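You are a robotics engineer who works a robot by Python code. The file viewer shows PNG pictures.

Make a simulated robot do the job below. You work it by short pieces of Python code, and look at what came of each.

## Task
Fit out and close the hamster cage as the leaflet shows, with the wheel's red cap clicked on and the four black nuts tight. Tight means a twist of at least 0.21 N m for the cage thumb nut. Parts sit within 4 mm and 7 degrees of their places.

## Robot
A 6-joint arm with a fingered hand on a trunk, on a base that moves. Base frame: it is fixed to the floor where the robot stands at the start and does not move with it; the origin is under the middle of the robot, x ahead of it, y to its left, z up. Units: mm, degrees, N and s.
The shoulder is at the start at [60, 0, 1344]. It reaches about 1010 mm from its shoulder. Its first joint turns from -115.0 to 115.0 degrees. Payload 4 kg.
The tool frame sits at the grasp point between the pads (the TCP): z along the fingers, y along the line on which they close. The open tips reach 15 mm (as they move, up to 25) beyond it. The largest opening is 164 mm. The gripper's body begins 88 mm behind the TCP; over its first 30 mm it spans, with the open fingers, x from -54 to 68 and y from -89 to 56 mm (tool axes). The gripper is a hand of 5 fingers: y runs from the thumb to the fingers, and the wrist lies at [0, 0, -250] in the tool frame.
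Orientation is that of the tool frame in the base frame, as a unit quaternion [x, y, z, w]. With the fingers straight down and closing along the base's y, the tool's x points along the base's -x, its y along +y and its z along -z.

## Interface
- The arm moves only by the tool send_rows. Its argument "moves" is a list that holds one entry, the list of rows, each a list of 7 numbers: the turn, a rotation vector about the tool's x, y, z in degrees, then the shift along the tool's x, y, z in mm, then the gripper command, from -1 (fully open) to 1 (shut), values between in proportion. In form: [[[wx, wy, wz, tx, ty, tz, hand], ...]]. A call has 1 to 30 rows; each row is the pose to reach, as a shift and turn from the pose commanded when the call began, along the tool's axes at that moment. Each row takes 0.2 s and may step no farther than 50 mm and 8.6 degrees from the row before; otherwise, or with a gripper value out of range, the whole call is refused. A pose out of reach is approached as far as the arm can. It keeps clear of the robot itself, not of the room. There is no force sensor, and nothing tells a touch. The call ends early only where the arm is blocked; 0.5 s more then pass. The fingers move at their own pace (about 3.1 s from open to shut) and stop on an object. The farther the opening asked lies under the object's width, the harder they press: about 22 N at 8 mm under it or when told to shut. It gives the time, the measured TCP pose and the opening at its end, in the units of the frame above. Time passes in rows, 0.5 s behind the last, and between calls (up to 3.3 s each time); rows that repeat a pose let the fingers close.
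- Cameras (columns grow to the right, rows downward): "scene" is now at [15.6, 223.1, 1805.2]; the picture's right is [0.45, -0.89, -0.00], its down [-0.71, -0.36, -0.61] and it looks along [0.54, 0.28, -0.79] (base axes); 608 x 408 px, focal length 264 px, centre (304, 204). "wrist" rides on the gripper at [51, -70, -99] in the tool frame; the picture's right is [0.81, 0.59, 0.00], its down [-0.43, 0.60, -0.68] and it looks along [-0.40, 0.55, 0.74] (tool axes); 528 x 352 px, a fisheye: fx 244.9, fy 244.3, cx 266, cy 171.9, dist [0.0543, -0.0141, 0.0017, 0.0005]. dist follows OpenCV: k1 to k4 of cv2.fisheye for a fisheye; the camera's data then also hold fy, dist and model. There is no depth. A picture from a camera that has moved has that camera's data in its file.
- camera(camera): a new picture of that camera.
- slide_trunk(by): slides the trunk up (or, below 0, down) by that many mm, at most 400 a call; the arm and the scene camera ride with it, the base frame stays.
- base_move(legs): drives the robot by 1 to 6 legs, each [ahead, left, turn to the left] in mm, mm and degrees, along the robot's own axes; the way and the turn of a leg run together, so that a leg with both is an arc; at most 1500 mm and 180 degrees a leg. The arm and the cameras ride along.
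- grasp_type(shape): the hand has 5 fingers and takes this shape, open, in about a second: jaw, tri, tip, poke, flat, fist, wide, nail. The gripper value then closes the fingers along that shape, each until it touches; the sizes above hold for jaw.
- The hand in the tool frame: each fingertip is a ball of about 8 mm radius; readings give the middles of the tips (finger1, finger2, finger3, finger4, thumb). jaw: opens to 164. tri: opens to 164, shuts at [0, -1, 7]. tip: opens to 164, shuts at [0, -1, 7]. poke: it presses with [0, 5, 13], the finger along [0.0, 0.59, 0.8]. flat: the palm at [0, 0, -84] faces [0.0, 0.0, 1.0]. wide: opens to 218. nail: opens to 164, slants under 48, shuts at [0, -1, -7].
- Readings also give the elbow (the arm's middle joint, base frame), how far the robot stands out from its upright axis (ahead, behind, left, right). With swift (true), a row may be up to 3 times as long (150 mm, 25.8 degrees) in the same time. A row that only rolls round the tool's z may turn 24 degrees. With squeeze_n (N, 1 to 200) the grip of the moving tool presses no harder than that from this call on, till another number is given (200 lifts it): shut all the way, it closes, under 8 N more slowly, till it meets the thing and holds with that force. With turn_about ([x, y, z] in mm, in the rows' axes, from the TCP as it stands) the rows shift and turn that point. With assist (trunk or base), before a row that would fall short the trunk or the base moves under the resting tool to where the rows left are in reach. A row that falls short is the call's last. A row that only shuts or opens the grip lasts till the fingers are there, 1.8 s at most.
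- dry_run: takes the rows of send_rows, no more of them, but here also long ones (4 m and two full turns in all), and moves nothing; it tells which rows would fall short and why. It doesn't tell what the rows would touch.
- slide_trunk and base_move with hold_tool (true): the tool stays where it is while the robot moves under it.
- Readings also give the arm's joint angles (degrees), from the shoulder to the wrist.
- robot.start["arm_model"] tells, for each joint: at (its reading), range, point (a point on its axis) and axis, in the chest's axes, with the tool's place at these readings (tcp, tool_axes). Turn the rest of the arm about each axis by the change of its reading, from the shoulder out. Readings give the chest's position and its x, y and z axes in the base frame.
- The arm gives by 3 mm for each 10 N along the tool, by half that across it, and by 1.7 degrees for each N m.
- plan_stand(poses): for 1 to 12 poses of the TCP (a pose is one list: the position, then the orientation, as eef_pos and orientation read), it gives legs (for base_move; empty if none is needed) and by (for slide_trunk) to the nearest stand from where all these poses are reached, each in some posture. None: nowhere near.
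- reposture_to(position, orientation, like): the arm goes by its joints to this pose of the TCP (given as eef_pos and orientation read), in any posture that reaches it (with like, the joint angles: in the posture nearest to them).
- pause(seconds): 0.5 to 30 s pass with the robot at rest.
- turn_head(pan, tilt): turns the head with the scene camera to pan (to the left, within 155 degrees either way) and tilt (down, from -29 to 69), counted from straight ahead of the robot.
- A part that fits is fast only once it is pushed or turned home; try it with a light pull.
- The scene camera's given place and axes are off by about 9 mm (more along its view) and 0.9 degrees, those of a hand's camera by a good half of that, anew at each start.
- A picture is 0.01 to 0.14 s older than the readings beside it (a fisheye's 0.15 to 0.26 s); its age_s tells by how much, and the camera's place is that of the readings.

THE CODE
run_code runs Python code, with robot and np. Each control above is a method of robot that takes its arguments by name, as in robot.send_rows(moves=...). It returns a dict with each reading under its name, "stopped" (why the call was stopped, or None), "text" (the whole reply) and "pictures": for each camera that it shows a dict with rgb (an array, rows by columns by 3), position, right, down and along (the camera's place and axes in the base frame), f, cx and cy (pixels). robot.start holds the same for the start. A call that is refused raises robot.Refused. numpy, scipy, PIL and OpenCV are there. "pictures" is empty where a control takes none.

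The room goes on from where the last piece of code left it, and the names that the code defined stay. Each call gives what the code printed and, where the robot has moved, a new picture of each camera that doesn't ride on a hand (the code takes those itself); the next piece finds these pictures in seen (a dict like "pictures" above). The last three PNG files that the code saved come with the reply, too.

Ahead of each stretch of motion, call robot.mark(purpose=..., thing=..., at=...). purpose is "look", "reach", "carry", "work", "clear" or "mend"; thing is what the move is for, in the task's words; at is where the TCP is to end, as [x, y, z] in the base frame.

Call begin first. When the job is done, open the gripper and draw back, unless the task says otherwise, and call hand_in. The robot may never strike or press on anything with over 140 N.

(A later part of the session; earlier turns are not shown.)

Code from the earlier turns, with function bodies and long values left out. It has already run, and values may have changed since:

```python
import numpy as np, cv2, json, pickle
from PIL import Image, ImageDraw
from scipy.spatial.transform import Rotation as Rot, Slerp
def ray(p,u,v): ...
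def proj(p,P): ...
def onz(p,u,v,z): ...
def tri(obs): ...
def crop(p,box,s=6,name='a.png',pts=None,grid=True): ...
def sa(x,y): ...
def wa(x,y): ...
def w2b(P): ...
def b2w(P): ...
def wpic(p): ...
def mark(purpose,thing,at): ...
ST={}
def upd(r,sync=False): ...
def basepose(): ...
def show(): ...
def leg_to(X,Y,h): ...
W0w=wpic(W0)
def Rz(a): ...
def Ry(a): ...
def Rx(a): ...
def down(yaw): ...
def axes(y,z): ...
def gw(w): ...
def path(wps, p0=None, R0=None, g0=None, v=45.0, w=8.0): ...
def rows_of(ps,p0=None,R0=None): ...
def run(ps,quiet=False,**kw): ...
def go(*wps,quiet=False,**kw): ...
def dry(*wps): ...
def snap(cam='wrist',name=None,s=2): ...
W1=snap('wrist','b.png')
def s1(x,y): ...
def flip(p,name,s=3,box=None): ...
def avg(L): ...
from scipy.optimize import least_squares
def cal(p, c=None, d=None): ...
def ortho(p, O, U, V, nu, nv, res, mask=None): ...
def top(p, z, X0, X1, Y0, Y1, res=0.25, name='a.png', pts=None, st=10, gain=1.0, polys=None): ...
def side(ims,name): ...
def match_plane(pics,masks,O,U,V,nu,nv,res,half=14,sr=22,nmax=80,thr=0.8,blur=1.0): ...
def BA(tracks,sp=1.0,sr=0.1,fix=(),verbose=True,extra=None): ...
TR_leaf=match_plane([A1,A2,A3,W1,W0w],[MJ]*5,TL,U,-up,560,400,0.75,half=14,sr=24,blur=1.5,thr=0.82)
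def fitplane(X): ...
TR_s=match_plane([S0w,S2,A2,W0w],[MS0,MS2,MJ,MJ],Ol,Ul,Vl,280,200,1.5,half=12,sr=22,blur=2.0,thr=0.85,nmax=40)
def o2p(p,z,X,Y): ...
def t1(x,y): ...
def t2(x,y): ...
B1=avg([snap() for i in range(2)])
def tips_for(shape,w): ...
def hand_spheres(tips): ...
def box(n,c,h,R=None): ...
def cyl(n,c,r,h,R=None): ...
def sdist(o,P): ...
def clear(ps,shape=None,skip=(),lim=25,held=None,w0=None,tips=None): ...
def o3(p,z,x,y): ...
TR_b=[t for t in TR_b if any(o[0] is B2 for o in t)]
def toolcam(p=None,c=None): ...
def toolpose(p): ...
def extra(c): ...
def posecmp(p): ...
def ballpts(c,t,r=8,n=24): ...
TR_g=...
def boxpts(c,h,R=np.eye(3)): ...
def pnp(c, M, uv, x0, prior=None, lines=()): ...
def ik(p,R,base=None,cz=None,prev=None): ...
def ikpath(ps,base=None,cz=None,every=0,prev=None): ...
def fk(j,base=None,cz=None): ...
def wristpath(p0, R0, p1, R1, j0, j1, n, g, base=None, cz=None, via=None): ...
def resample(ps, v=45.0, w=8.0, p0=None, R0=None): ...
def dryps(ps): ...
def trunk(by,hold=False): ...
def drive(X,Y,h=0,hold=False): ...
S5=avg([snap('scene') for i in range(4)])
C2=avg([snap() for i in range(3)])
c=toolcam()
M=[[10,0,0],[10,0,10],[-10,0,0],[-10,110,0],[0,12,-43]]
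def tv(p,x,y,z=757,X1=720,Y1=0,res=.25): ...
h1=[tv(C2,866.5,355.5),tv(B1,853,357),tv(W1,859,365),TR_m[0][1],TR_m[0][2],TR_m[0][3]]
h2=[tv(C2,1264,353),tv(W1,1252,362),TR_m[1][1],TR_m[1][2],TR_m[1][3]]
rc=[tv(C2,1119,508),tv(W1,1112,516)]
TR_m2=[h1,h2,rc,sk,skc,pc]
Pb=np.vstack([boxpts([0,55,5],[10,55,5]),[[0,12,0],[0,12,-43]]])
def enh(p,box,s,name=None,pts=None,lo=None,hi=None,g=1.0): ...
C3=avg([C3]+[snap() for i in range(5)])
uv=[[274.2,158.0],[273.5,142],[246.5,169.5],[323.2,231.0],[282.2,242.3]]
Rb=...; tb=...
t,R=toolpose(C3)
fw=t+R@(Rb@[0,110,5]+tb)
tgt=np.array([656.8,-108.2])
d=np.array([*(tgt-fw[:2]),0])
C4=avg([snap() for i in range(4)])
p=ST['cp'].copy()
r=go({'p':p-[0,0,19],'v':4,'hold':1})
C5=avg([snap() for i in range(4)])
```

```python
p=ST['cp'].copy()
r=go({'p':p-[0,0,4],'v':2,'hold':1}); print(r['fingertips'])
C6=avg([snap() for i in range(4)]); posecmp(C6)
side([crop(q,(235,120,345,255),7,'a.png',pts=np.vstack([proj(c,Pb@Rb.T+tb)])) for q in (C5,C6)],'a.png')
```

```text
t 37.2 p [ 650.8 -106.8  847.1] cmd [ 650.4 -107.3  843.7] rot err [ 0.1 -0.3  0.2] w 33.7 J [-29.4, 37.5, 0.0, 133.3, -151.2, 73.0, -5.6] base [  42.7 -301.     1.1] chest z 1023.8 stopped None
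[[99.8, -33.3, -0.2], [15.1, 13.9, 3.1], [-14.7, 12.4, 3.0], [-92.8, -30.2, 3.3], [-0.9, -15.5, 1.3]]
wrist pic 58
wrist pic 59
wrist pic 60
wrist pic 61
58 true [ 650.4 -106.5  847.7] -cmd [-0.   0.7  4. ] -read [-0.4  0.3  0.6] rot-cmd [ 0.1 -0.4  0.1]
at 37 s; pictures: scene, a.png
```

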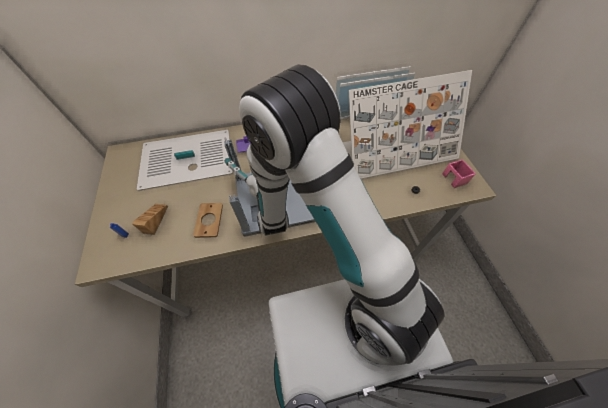

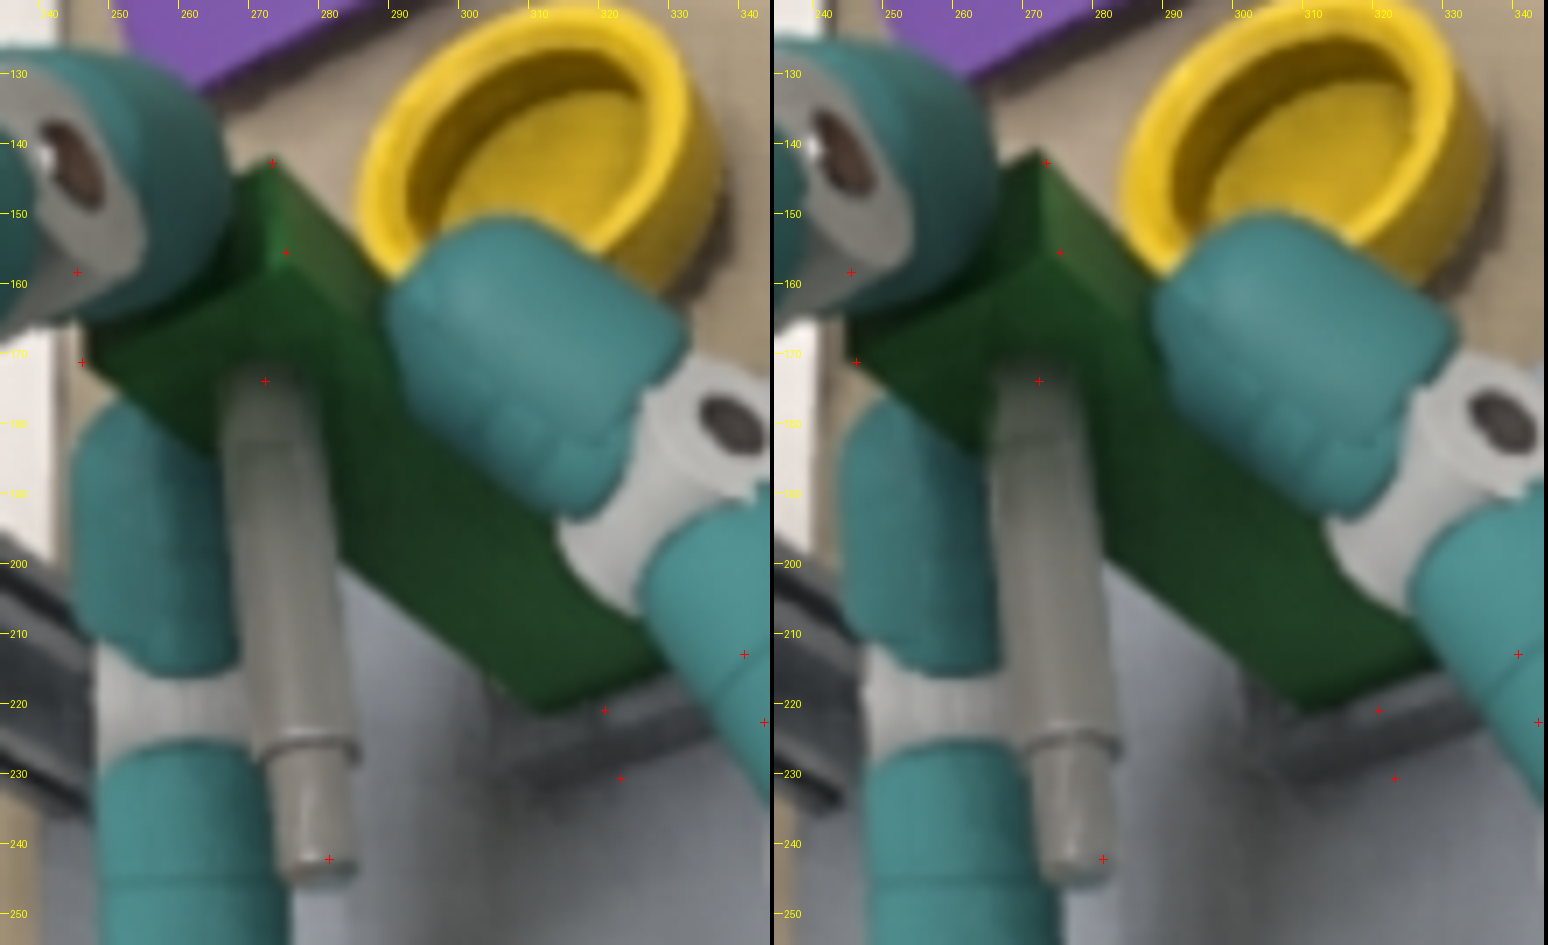

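```python
p=ST['cp'].copy()
mark('clear','green wheel stand',[600,-118,930])
r=go({'p':p+[-0.5,0,2],'g':gw(64),'hold':2},{'p':p+[-14,0,22],'v':14}); print(r['fingertips'])
D1=avg([snap() for i in range(4)]); posecmp(D1)
r=go({'p':[600,-118,935],'v':30})
D2=avg([snap() for i in range(4)]); posecmp(D2)
flip(D1,'a.png',2.5); flip(D2,'b.png',2.5)
```

```text
t 38.6 p [ 636.8 -106.5  867.7] cmd [ 636.4 -107.3  865.7] rot err [-0.   0.1  0.2] w 64.3 J [-30.6, 32.9, 0.0, 136.6, -149.7, 71.5, -6.6] base [  42.7 -301.     1.1] chest z 1023.7 stopped None
[[105.6, -35.3, -6.1], [24.0, 33.2, 6.3], [-24.2, 30.5, 6.2], [-108.0, -34.6, -7.5], [0.9, -39.6, 6.0]]
wrist pic 62
wrist pic 63
wrist pic 64
wrist pic 65
62 true [ 636.5 -107.6  866.6] -cmd [ 0.1 -0.3  0.9] -read [-0.3 -1.1 -1.1] rot-cmd [-0.   0.1  0.1]
t 39.8 p [ 598.6 -117.5  936.1] cmd [ 600. -118.  935.] rot err [-0.1  0.1  0.2] w 64.0 J [-32.4, 16.6, 0.0, 145.4, -146.2, 65.4, -11.3] base [  42.7 -301.     1.1] chest z 1023.7 stopped None
wrist pic 66
wrist pic 67
wrist pic 68
wrist pic 69
66 true [ 598.8 -118.4  936.7] -cmd [-1.2 -0.4  1.7] -read [ 0.2 -0.9  0.6] rot-cmd [-0.1  0.1  0.2]
at 40 s; pictures: scene, a.png, b.png
```

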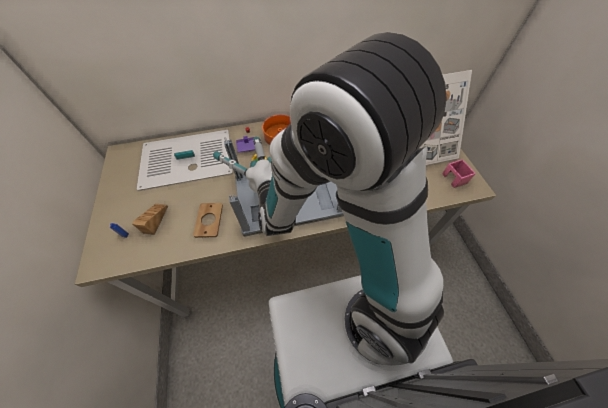

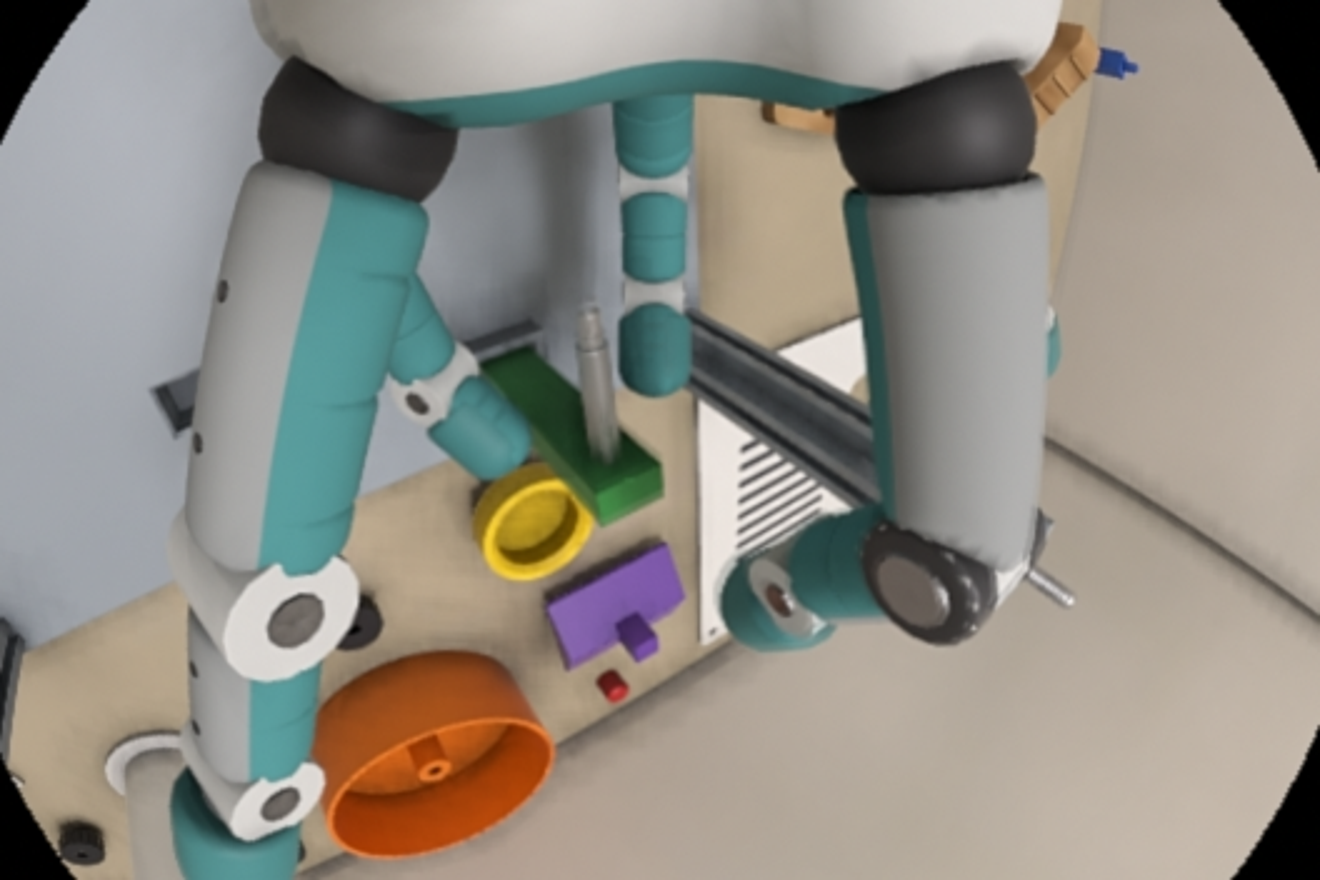

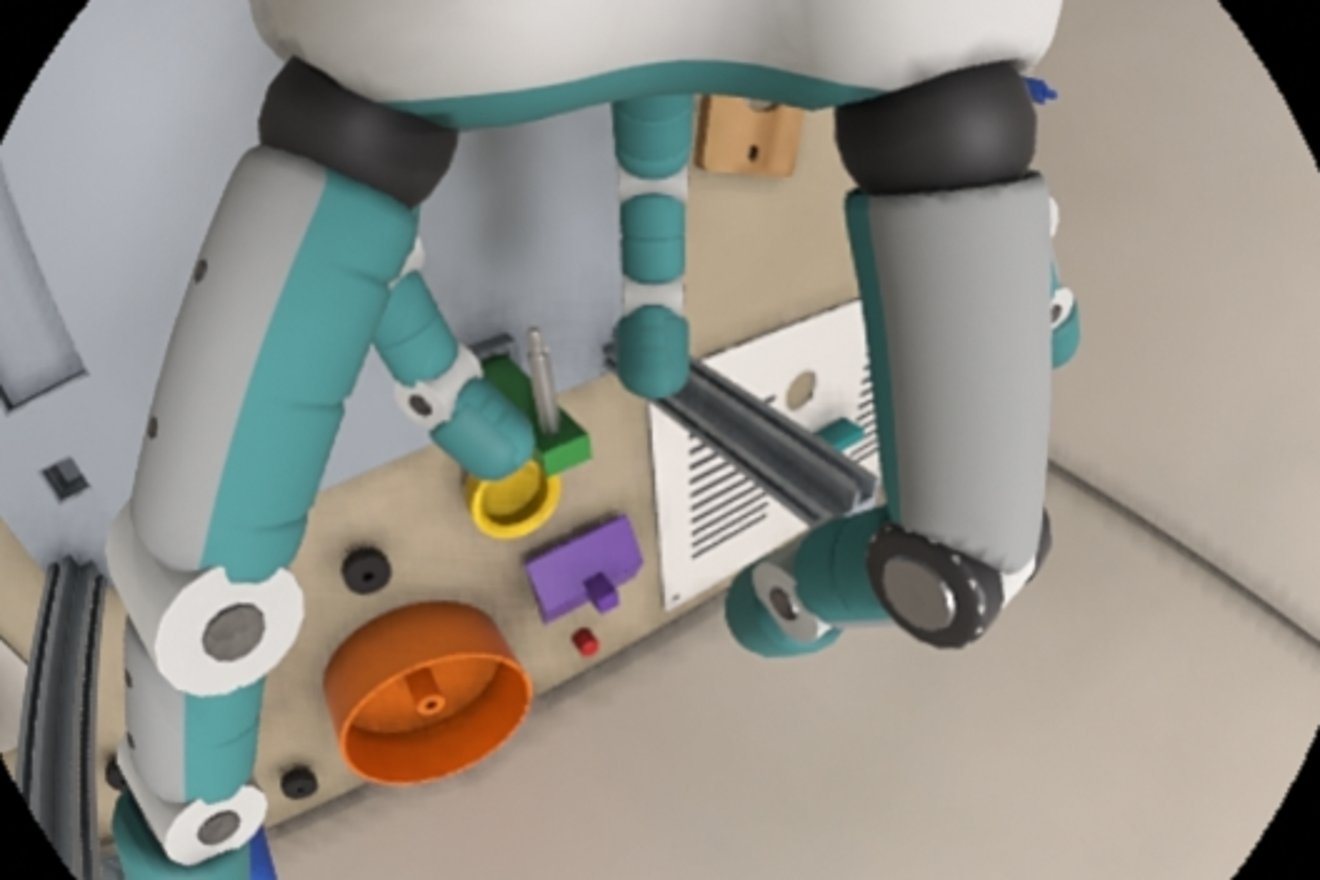

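```python
def around(p,P,h=20,s=10,pts=None,e=False):
    u,v=proj(cal(p),P); u=int(round(u));v=int(round(v)); H,W=p['rgb'].shape[:2]
    u=int(np.clip(u,h,W-h)); v=int(np.clip(v,h,H-h))
    q=None if pts is None else proj(cal(p),np.array(pts,float))
    return (enh if e else lambda p,b,s,pts:crop(p,b,s,'tmp.png',pts=pts))(p,(u-h,v-h,u+h,v+h),s,pts=q)
def grid(ims,name,n=4):
    w=max(i.size[0] for i in ims)+4; h=max(i.size[1] for i in ims)+4; o=Image.new('RGB',(w*min(n,len(ims)),h*((len(ims)+n-1)//n)))
    for k,i in enumerate(ims): o.paste(i,(w*(k%n),h*(k//n)))
    o.save(name)
side([crop(D1,(255,135,335,240),9,'tmp.png'),crop(D2,(280,150,340,230),12,'tmp.png')],'a.png')
grid([around(p,P,18,10) for P in ([876,-209,768],[926,-82,750]) for p in (C2,C3,D1,D2)],'b.png')
grid([around(p,P,18,10) for P in ([876,-209,768],[926,-82,750]) for p in (W1,W0w,S5,B1)],'c.png')
```

```text
at 40 s; pictures: b.png, tmp.png, c.png
```

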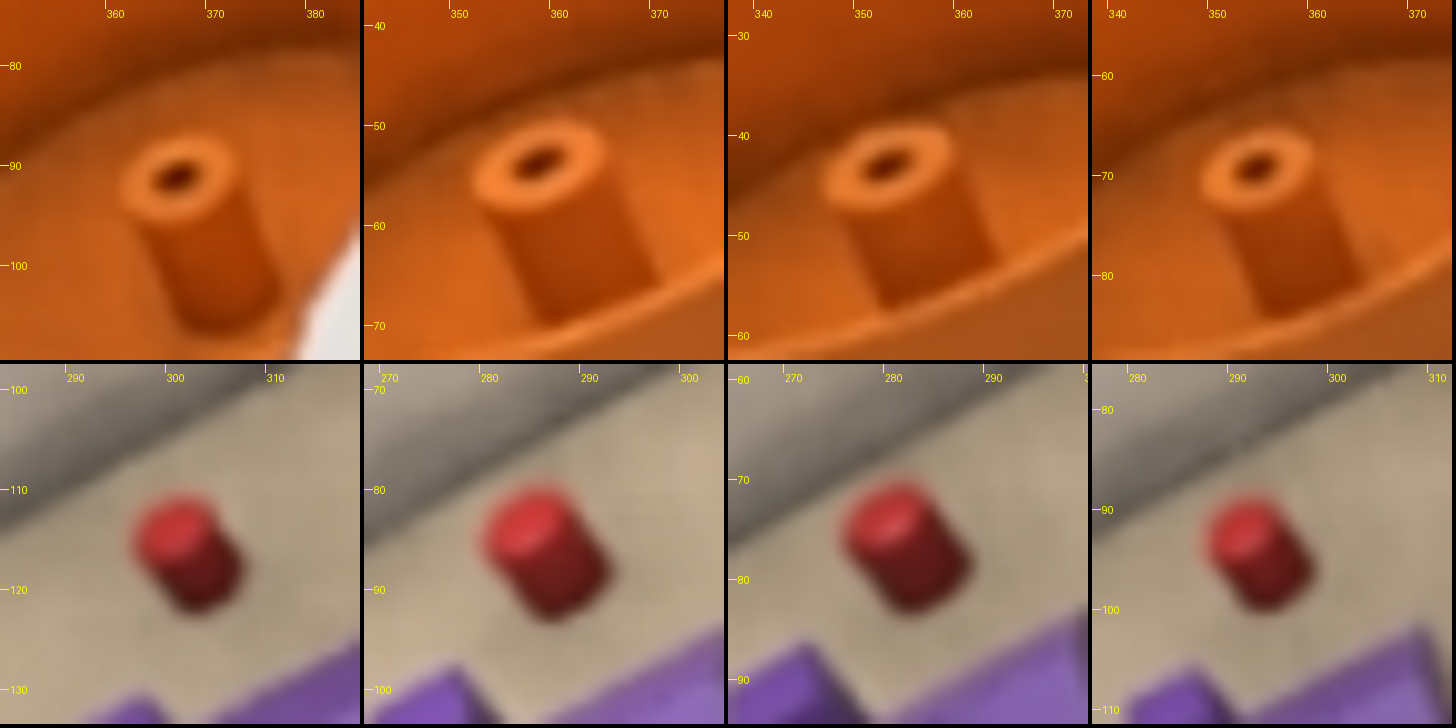

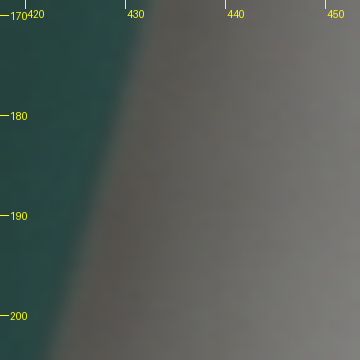

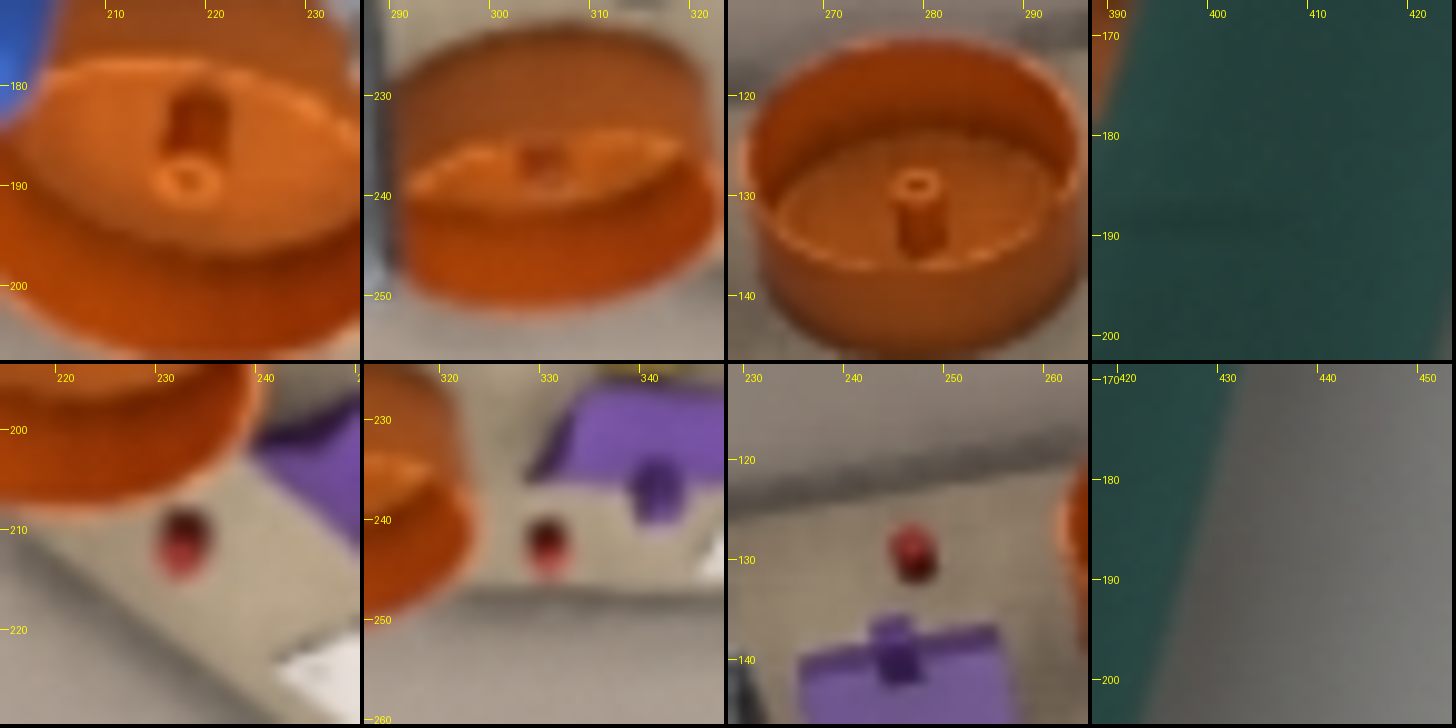

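```python
src=open('lib.py').read().replace("im.save(name); return im","\n    if name and name!='tmp.png': im.save(name)\n    return im").replace("    \n    if name","    if name")
open('lib.py','w').write(src); exec(src)
hub=[(C2,367.1,91.2),(C3,358.9,53.7),(D1,353.3,43.1),(D2,355.1,69.3),(W1,218.3,189.5),(S5,279.4,129.0)]
capt=[(C2,300.7,114.2),(C3,284.6,83.6),(D1,280.0,74.2),(D2,291.8,92.7),(W1,232.4,212.8),(S5,246.7,128.3),(W0w,330.8,243.8)]
print(tri([(cal(p),u,v) for p,u,v in hub]),tri([(cal(p),u,v) for p,u,v in capt]))
side([crop(D1,(255,135,335,240),9,None),crop(D2,(280,150,340,230),12,None)],'a.png')
grid([top(p,759,X-25,X+25,Y-25,Y+25,0.14,None) for p,X,Y in [(D1,629,-216),(D2,630,-315),(D2,591,-290),(C2,630,-315),(C2,591,-290),(S5,629,-216),(S5,630,-315),(S5,591,-290)]],'b.png')
grid([around(p,[760,-205,754],18,10) for p in (D2,W1,S5,D1)]+[around(p,[940,8,743],18,10) for p in (C3,D1,D2,W1)],'c.png')
```

```text
(array([ 875.3, -208.6,  770.6]), [array([-0.1,  0.4]), array([0.5, 0.8]), array([1.6, 0.3]), array([1.2, 0.8]), array([0. , 0.7]), array([-0.5, -0.9])]) (array([930. , -80.7, 752.4]), [array([0.2, 0.4]), array([0.8, 0.9]), array([1.6, 0.5]), array([1.5, 0. ]), array([0.1, 0.5]), array([-0.6, -0.8]), array([0.5, 0.4])])
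at 40 s; pictures: a.png, b.png, c.png
```

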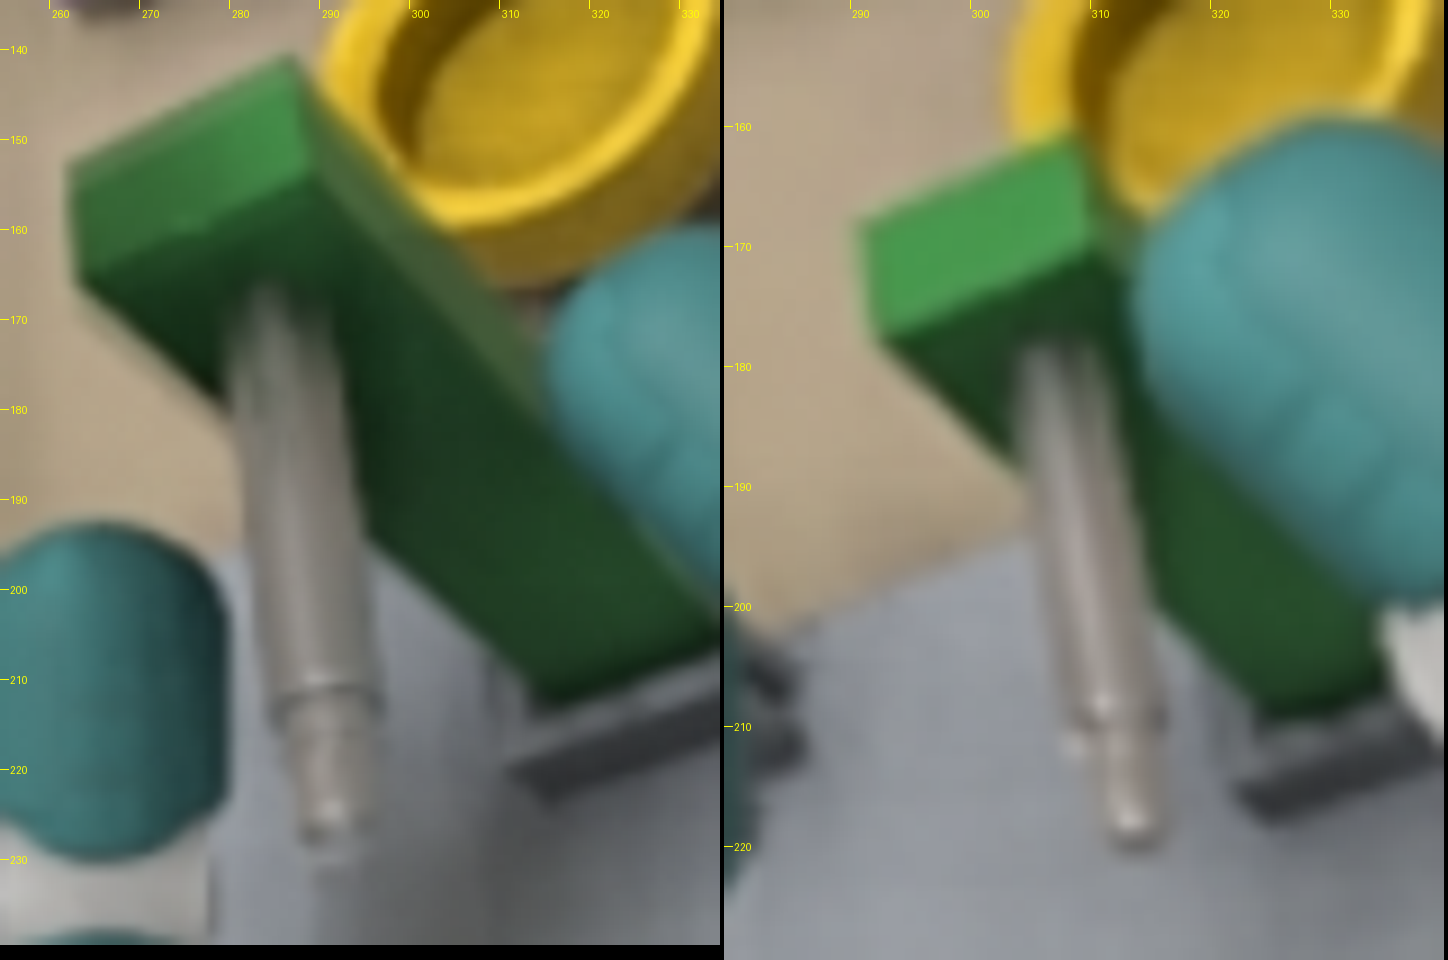

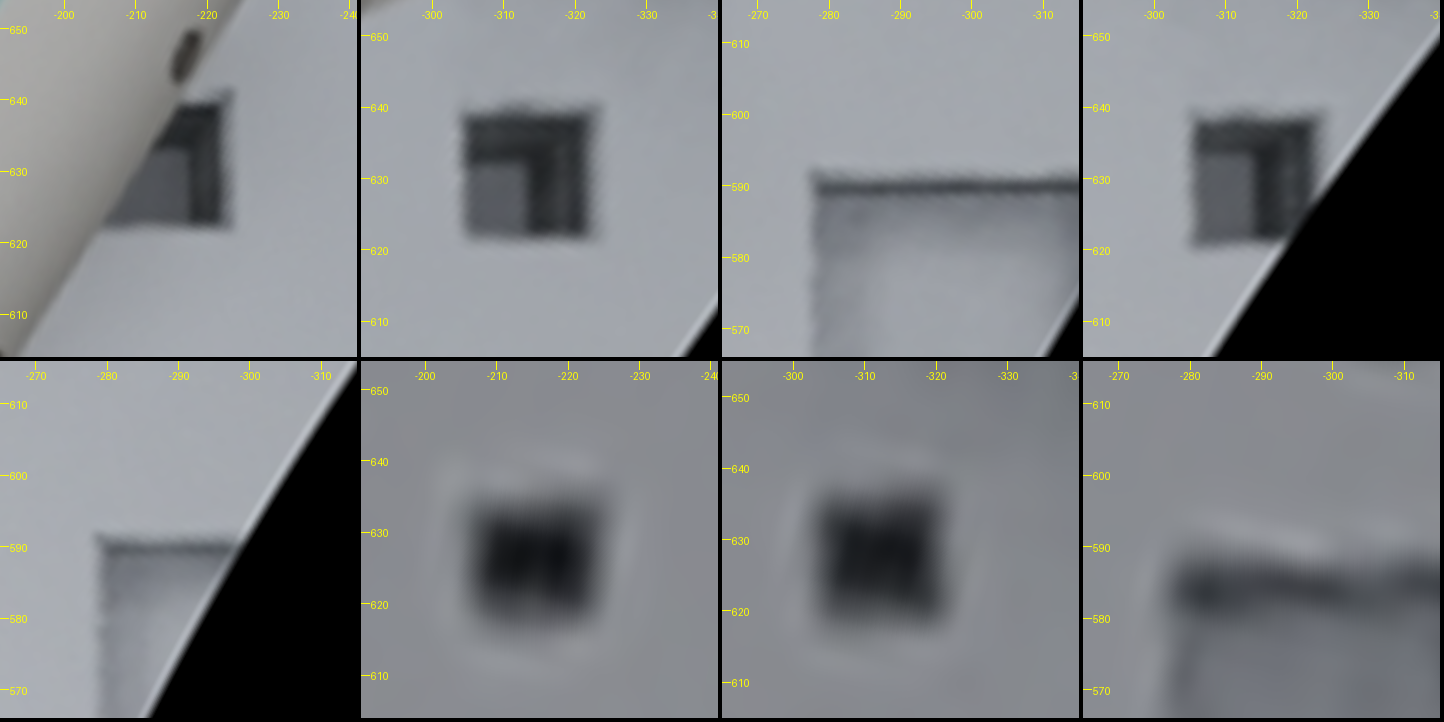

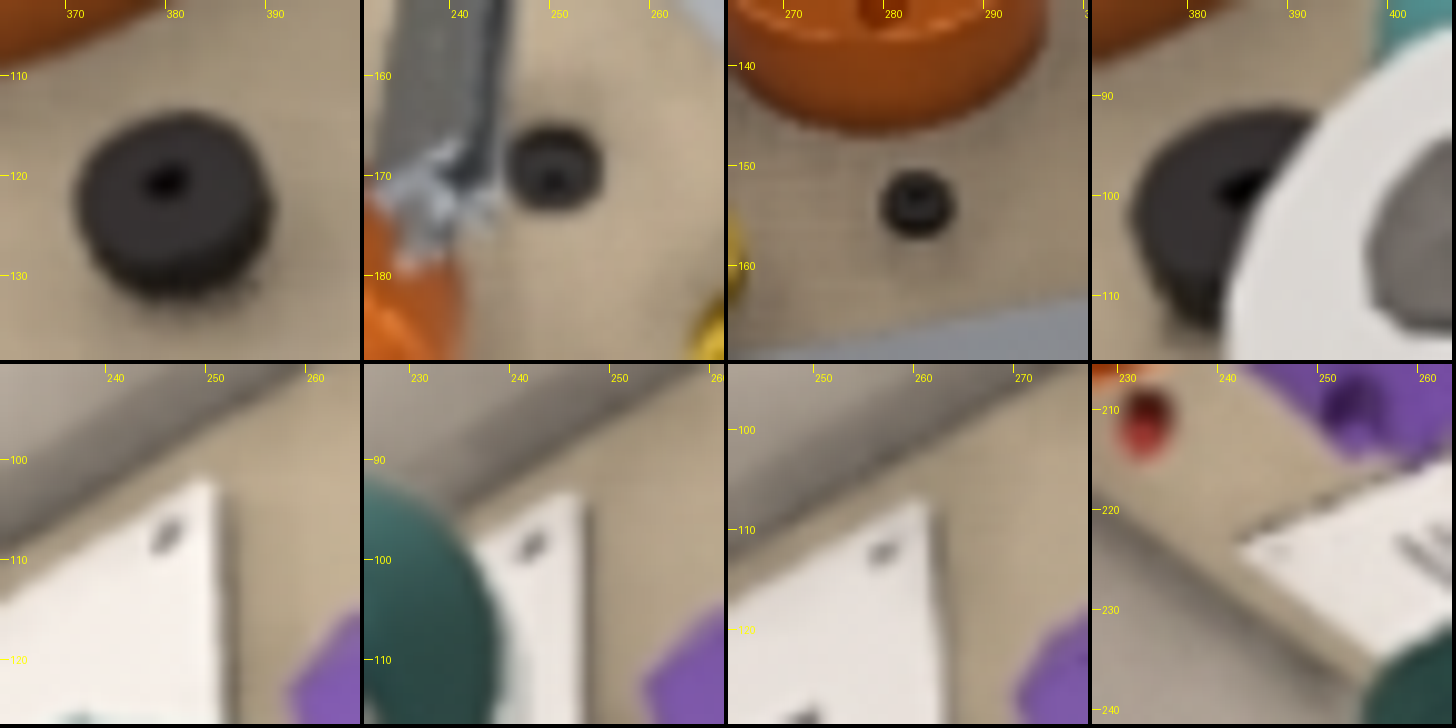

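```python
h1+= [o2p(D1,759,631.6,-214.0),o2p(C3,759,631,-214.9),o2p(S5,759,626.5,-215.2)]
h2+= [o2p(D2,759,631,-314),o2p(S5,759,627.5,-312.5)]
rc+= [o2p(D2,759,591.8,-277.5)]
nB=[(D2,380.1,120.7),(W1,250.4,170.5),(S5,283.4,153.0),(D1,385.7,99.3)]
lh=[(C3,246.1,107.4),(D1,242.2,98.7),(D2,257,112.3),(W1,246,224.3)]
stc=[[(D1,*a),(D2,*b)] for a,b in [((261.6,152.9),(290.5,167.8)),((286.7,140.3),(308.7,160.2)),((289.2,154.3),(310.2,170.3)),((263.0,166.0),(292.2,178.2)),((290.3,215.0),(312.3,210.5)),((291.6,227.8),(313.8,218.8))]]
TRK=TR_leaf+TR_s+TR_b+TR_g+TR_m2+[hub,capt,nB,lh]
X=BA(TRK+stc,extra=extra); print(X[-16:])
for p in (C2,C3,D1,D2): posecmp(p)
def edgepts(p,P,Nrm,L=4,score=None,minc=8):
    # refine model points P along image normals; returns pixel coords of the strongest colour step
    q=cal(p) if 'cam' in p and p.get('position') is not None and 'tp' in p else p
    a=proj(q,P); b=proj(q,P+Nrm*0.5); n=b-a; n/=np.linalg.norm(n,axis=1,keepdims=True)
    s=np.arange(-L,L+.01,.25); uv=(a[:,None]+n[:,None]*s[None,:,None]).astype(np.float32)
    I=cv2.remap(p['rgb'].astype(np.float32),uv[...,0],uv[...,1],cv2.INTER_CUBIC)
    G=I[:,4:]-I[:,:-4]; g=np.linalg.norm(G,axis=2) if score is None else score(G)
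    k=g.argmax(1); ok=(g.max(1)>minc)&(k>0)&(k<g.shape[1]-1)
    return a+n*s[k+2][:,None],ok
def circ(c,r,n=72,R=np.eye(3)):
    th=np.linspace(0,2*np.pi,n,endpoint=False); N=np.stack([np.cos(th),np.sin(th),0*th],1)@R.T; return np.array(c)+r*N,N
grid([around(p,[876,-209,768],52,7,pts=np.vstack([circ([875,-208.5,780],60,36)[0],circ([875,-208.5,740],60,36)[0]])) for p in (D1,D2)],'a.png')
```

```text
wrist [-0.44  0.17 -0.16 -0.66 -2.5  -5.48] +- [0.08 0.08 0.07 0.26 0.53 0.72]
scene [  0.86  -0.72   0.02   5.13  -5.46 -14.14] +- [0.19 0.17 0.14 3.4  3.71 2.87]
wrist 2 123 med 0.05 [ 0.06  0.03 -0.11  1.08 -1.45 -0.23]
wrist 7 186 med 0.05 [-0.07 -0.06  0.03  0.33  0.55  1.05]
wrist 1 137 med 0.08 [-0.08 -0.05 -0.02 -0.42 -1.01  0.02]
wrist W0 213 med 0.10 [ 0.06 -0.04  0.03  0.56  0.07 -0.18]
wrist 11 151 med 0.06 [-0.01 -0.01 -0.   -0.85  0.63  0.11]
scene S0 98 med 0.06 [ 0.01  0.03  0.   -0.06 -0.13 -0.11]
scene 6 96 med 0.06 [ 0.01 -0.   -0.01 -0.01 -0.04  0.13]
wrist 24 31 med 0.05 [ 0.04 -0.    0.03  0.14  1.99  0.69]
wrist 39 6 med 0.14 [ 0.03  0.02  0.02  0.23  0.79 -0.05]
wrist 21 4 med 0.07 [-0.02  0.01  0.   -0.15 -0.12 -0.27]
scene 15 2 med 0.09 [-0.    0.01 -0.   -0.03 -0.01 -0.01]
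wrist 62 11 med 0.20 [-0.06  0.04 -0.06 -1.3  -0.42  0.11]
wrist 42 4 med 0.13 [-0.01  0.04  0.04 -0.6   0.1  -0.16]
scene 35 5 med 0.16 [-0.01 -0.06  0.02  0.13 -0.03  0.29]
wrist 66 12 med 0.24 [ 0.02  0.01 -0.07  0.96 -0.91 -1.38]
[[ 629.2 -214.9  759.4]
 [ 629.4 -313.4  760.5]
 [ 591.1 -277.8  759.7]
 [ 655.  -108.   770.7]
 [ 645.  -123.1  758.7]
 [ 663.2  -30.9  758.4]
 [ 875.7 -208.5  770.6]
 [ 930.8  -80.   752.5]
 [ 760.6 -203.2  753.5]
 [ 943.9   11.6  742.6]
 [ 663.4  -96.7  852.6]
 [ 661.4 -117.6  854.6]
 [ 653.1 -115.8  850.3]
 [ 650.5  -97.5  853.3]
 [ 615.9 -107.4  842.2]
 [ 606.8 -108.2  843.9]]
39 true [ 636.8 -113.2  952.5] -cmd [-1.2 -1.2  2.5] -read [ 0.3 -2.1  0. ] rot-cmd [ 0.5  0.  -0. ]
42 true [ 647.  -110.1  877.7] -cmd [-1.8 -1.4 -0.1] -read [-0.2 -1.  -1.1] rot-cmd [ 0.3 -0.3  0.1]
62 true [ 635.2 -108.2  866.6] -cmd [-1.2 -0.9  0.9] -read [-1.6 -1.7 -1.1] rot-cmd [-0.1  0.1  0.1]
66 true [ 599.8 -119.4  935.3] -cmd [-0.2 -1.4  0.3] -read [ 1.2 -1.9 -0.8] rot-cmd [-0.1  0.1  0.1]
at 40 s; pictures: a.png
```

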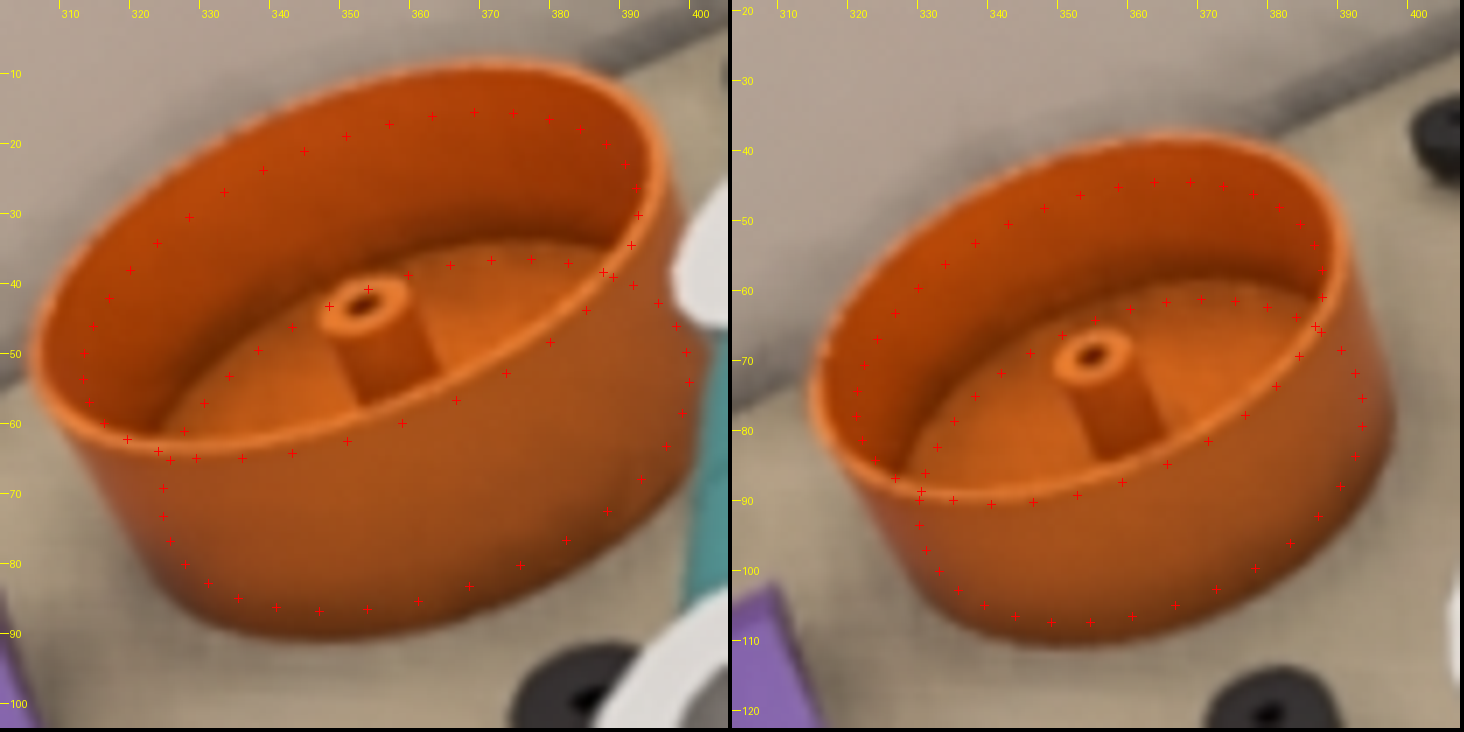

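```python
def fitcirc(obs,x0,fix={},R=np.eye(3),sig=None):
    # obs: list of (pic, pixels); circle x=(X,Y,z,r)
    x0=np.array(x0,float)
    def f(x):
        o=[]
        for p,uv in obs:
            q=cal(p) if 'tp' in p or p.get('id') in('S0','W0') else p; uv=np.array(uv,float); d=ray(q,uv[:,0],uv[:,1]); n=R[:,2]
            t=((x[:3]-q['position'])@n)/(d@n); P=q['position']+d*t[:,None]; v=P-x[:3]; v=x[:3]+v/np.linalg.norm(v,axis=1,keepdims=True)*x[3]
            tg=np.cross(n,v-x[:3]); a=proj(q,v); b=proj(q,v+tg*0.001); tt=(b-a)/np.linalg.norm(b-a,axis=1,keepdims=True)
            o.append(np.cross(tt,uv-a))
        for k,v in fix.items(): o.append([(x[k]-v)*100])
        return np.concatenate(o)
    s=least_squares(f,x0,loss='soft_l1',f_scale=0.4); print('circle',np.round(s.x,2),'rms %.2f'%np.sqrt(np.mean(s.fun**2)),len(s.fun)); return s.x
def px(img_xy,u0,v0,s): return [(u0+x/s-.5,v0+y/s-.5) for x,y in img_xy]
u1,v1=np.round(proj(cal(D1),[876,-209,768]))-52; u2,v2=np.round(proj(cal(D2),[876,-209,768]))-52; v1=max(v1,0); print(u1,v1,u2,v2)
r1=px([(29,370),(100,233),(300,103),(490,56),(620,84),(667,170),(620,280),(400,402),(160,455),(60,432)],u1,v1,7)
r2=px([(810-732,385),(900-732,248),(1050-732,155),(1180-732,128),(1300-732,163),(1348-732,250),(1300-732,357),(1150-732,452),(950-732,502),(850-732,473)],u2,v2,7)
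x=fitcirc([(D1,r1),(D2,r2)],[875,-208,785,66]); x=fitcirc([(D1,r1),(D2,r2)],[875,-208,785,66],{0:875.7})
b1=px([(200,612),(320,643),(500,601),(640,520)],u1,v1,7); b2=px([(960-732,622),(1070-732,649),(1250-732,591),(1370-732,500)],u2,v2,7)
fitcirc([(D1,b1),(D2,b2)],[875,-208,740,66],{0:875.7,1:x[1],3:x[3]})
def f(x):
    R=Rot.from_rotvec(np.radians(x[:3])).as_matrix(); th,ay,sh,tp=x[6:]
    Mm=np.array([[th,10,0],[th,-10,0],[0,-10,0],[0,10,0],[-sh,0,-ay],[-tp,0,-ay]])@R.T+x[3:6]
    return np.concatenate([(proj(cal(o[0]),m)-o[1:])/.5 for m,t in zip(Mm,stc) for o in t]+[x[:3]/[1,1,1],[(ay-12)/.5,(th-10.5)/1]])
s=least_squares(f,[0,0,0,651,-107,853,10,12,35,44]); x=s.x; print(np.round(x,2),s.fun*.5)
R=Rot.from_rotvec(np.radians(x[:3])).as_matrix(); AXT=R@[-x[9],0,-x[7]]+x[3:6]; AXB=R@[0,0,-x[7]]+x[3:6]; print(AXT,AXB)
```

```text
302.0 0 304.0 19.0
circle [ 883.3 -209.3  784.2   70.1] rms 0.58 20
circle [ 875.7 -208.4  788.7   68.6] rms 0.63 21
circle [ 875.7 -208.4  740.5   68.6] rms 0.49 11
[  -0.1   -0.2   -0.2  650.9 -107.   852.9   11.9   11.9   34.3   42.7] [ 0.2 -0.1  0.1  0.2  0.2  0.3 -0.  -0.  -0.3 -0.2  0.5 -0.3 -0.4  0.3 -0.2 -0.4  0.  -0.1 -0.1  0.2  0.2 -0.1 -0.2  0.2 -0.  -0.1 -0.1 -0.1  0.7]
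[ 608.3 -106.8  840.9] [ 651. -107.  841.]
at 40 s; pictures: none, as the robot has not moved
```

```python
TRK=TRK+stc
box('stand',[657,-107,798],[6,10,55]); cyl('axle',[630,-107,841],4,22,Ry(90)); cyl('wheel',[875.7,-208.4,764],69,24); box('wall',[995,-200,1200],[20,1500,1200])
box('roof',[847,-72,752],[33,40,12]); box('roofknob',[849,-72,770],[8,8,8]); cyl('bottle',[812,-343,805],22,66); cyl('cap',[930.8,-80,747],7,7)
def runc(ps,**kw):
    # dry-run the first call's rows exactly, then run
    r=robot.dry_run(moves=[rows_of(ps[:30])]); t=r['text'].split('\n')[0]
    if not t.startswith('every row'): print(t); raise RuntimeError('dry')
    return run(ps,**kw)
p0=np.array([615,-125,985.]); ps=path([{'p':p0,'v':30}])
j0,_=ik(p0,ST['cR']); p1=np.array([790,-208,915.]); R1=down(-20); j1,_=ik(p1,R1,prev=[0,0,0,0,60,0]); print(j0,j1)
dense=ps+wristpath(p0,ST['cR'],p1,R1,j0,j1,100,ST['g'],via=[690,-230,1010])
ps=resample(dense,v=40,w=8); clear(ps,lim=60); J=ikpath(ps,every=3)
print(robot.dry_run(moves=[rows_of(ps[:30])])['text'][:300])
```

```text
[ -30.4    8.9  143.8 -145.6   57.4  -16.5] [-6.5 49.3 54.7  0.  76.  27.6]
rows 27 clear: [('pBR', (24.4, 'f4t', 25)), ('pFL', (45.6, 'palm', 0))]
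0 [ -31.    11.1  144.2 -145.8   59.6  -15.1] 311
3 [ -31.6    9.5  139.3 -128.7   59.5  -11.4] 339
6 [ -31.9   12.1  131.2 -110.5   61.9   -5.9] 387
9 [-30.8  16.  120.7 -93.6  64.   -0.7] 444
12 [-28.3  20.5 109.  -77.5  66.1   4.2] 505
15 [-24.8  25.2  96.8 -61.7  68.1   8.9] 562
18 [-20.3  30.4  84.6 -45.9  70.1  13.7] 613
21 [-15.3  36.3  73.  -29.4  72.2  18.7] 656
24 [ -9.9  43.5  61.9 -12.1  74.4  24. ] 690
26 [-6.5 49.3 54.7  0.  76.  27.6] 709
margin [ 80.1  26.9   2.8  18.2   5.  144.4] max step [1.8 3.1 4.1 6.4 1.7 1.9] last [-6.5 49.3 54.7  0.  76.  27.6]
would fall short: row 25, 26, 27 (row 25: joint 4 at its end (1 is at the shoulder); short by 8.0 mm and 185.0 degrees; another posture of the arm reaches the last pose; with assist the robot looks for a place from which the rows are in reach)
fingertips at the last pose, as now bent (base frame): [
at 40 s; pictures: scene
```

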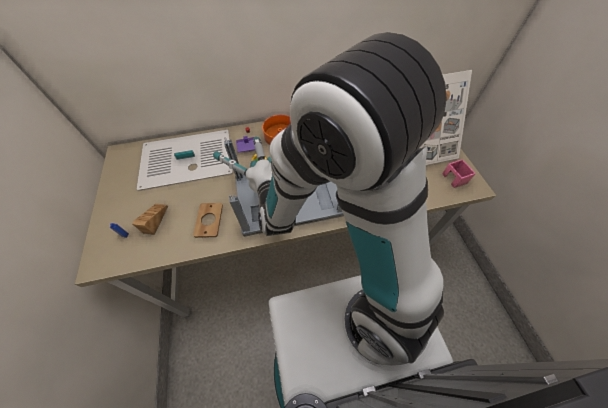

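```python
lib9 = r'''
def rows_of(ps,p0=None,R0=None):
    p0=ST['cp'] if p0 is None else p0; R0=ST['cR'] if R0 is None else R0; out=[]; last=np.zeros(3)
    for p,R,g in ps:
        rv=np.degrees(Rot.from_matrix(R0.T@R).as_rotvec()); a=np.linalg.norm(rv)
        if a>1e-6: rv=min([rv*(1+k*360/a) for k in(-2,-1,0,1,2)],key=lambda x:np.linalg.norm(x-last))
        last=rv; out.append([float(x) for x in list(rv)+list(R0.T@(p-p0))+[g]])
    return out
'''
open('lib9.py','w').write(lib9); exec(lib9)
mark('reach','wheel',[875.7,-208.4,778])
r=runc(ps)
r=upd(robot.grasp_type(shape='jaw')); ST['g']=-1.0; show()
E1=avg([snap() for i in range(3)]); flip(E1,'a.png',2.8); posecmp(E1)
```

```text
t 45.7 p [ 788.1 -206.9  916.2] cmd [ 790. -208.  915.] rot err [0.2 0.2 0.5] w 64.0 J [-6.1, 48.2, 0.0, 55.9, 0.3, 75.9, 26.9] base [  42.7 -301.     1.1] chest z 1023.1 stopped None
t 46.6 p [ 787.9 -206.7  916. ] cmd [ 790. -208.  915.] rot err [0.2 0.2 0.7] w 155.5 J [-6.1, 48.2, 0.0, 56.0, 0.3, 75.7, 26.8] base [  42.7 -301.     1.1] chest z 1023.1 stopped None
wrist pic 70
wrist pic 71
wrist pic 72
70 true [ 788.1 -209.8  916.8] -cmd [-1.9 -1.8  1.8] -read [ 0.1 -3.1  0.8] rot-cmd [0.2 0.1 0.4]
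at 47 s; pictures: scene, a.png
```

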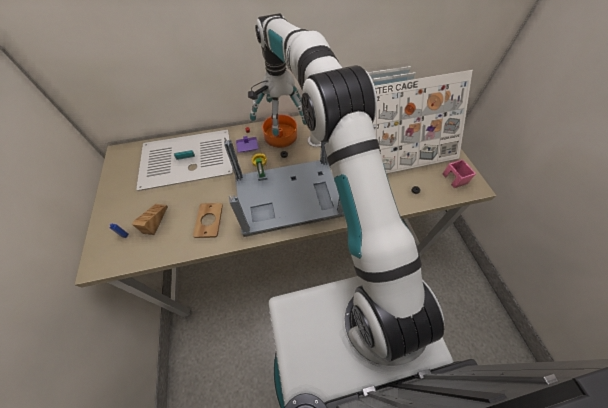

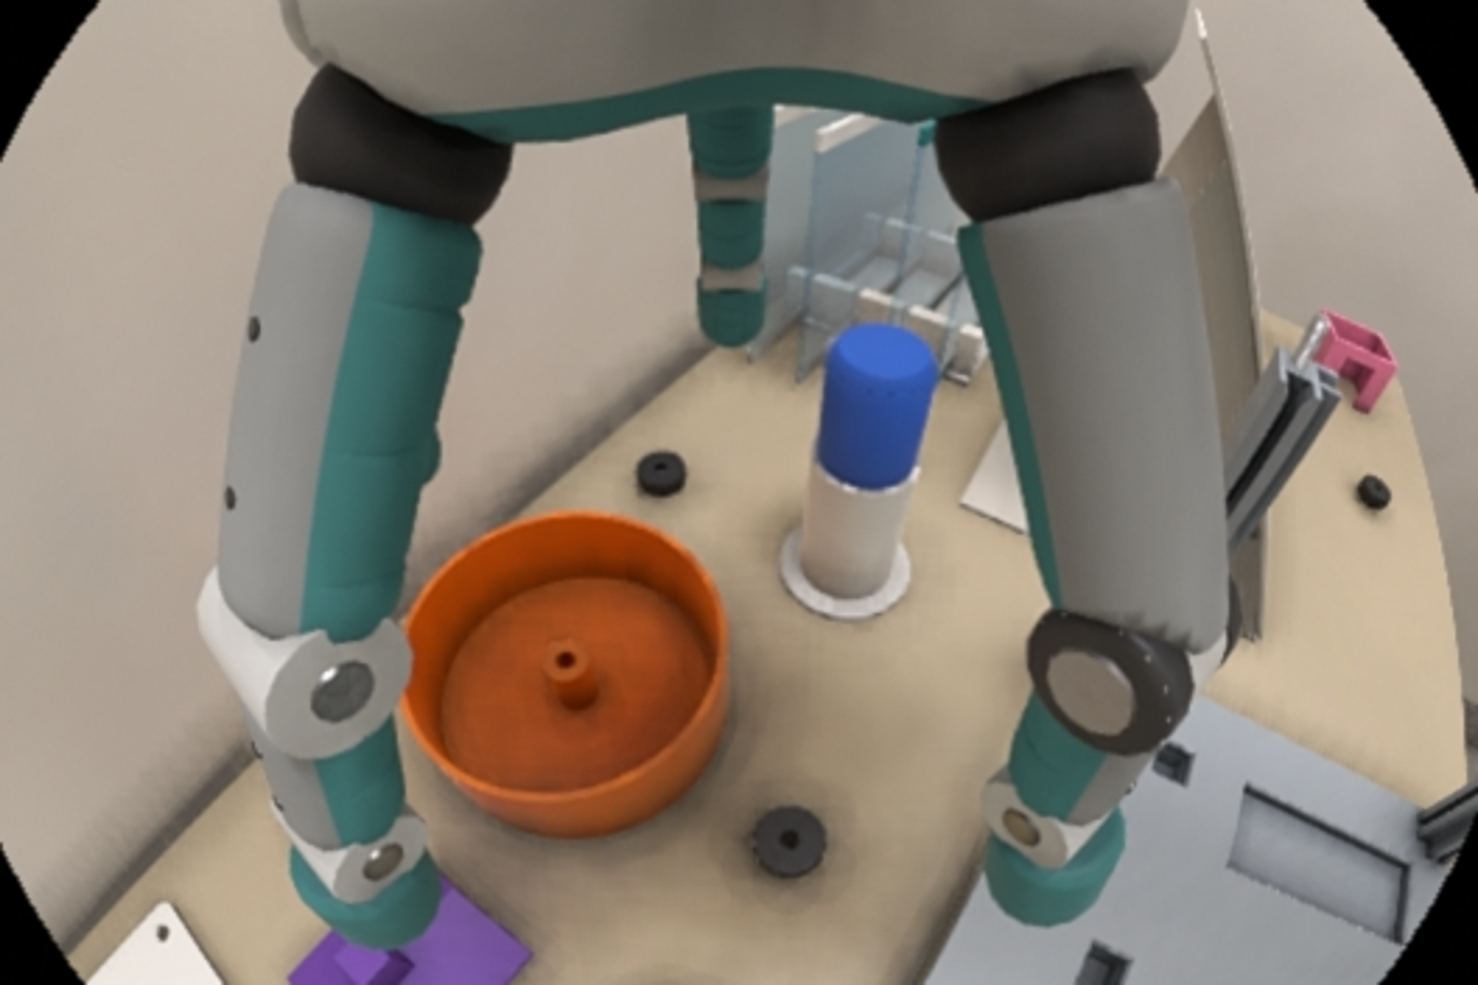

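```python
r=drive(42.7+87,-301,1.1)
E2=avg([snap() for i in range(3)]); flip(E2,'a.png',2.8); posecmp(E2)
grid([around(p,P,16,11) for p in (E1,E2) for P in ([875.7,-208.5,770.6],[760.6,-203.2,753.5],[943.9,11.6,742.6],[629.4,-313.4,760])],'b.png')
```

```text
t 48.2 p [ 876.7 -206.5  916.4] cmd [ 876.7 -206.5  916.4] rot err [0. 0. 0.] w 163.2 J [-6.1, 48.1, 0.0, 56.3, 0.2, 75.6, 27.2] base [ 130.4 -299.5    1.1] chest z 1023.2 stopped None
wrist pic 73
wrist pic 74
wrist pic 75
73 true [ 874.2 -207.9  916. ] -cmd [-2.5 -1.4 -0.4] -read [-2.5 -1.4 -0.4] rot-cmd [-0.  0. -0.]
at 48 s; pictures: scene, a.png, b.png
```

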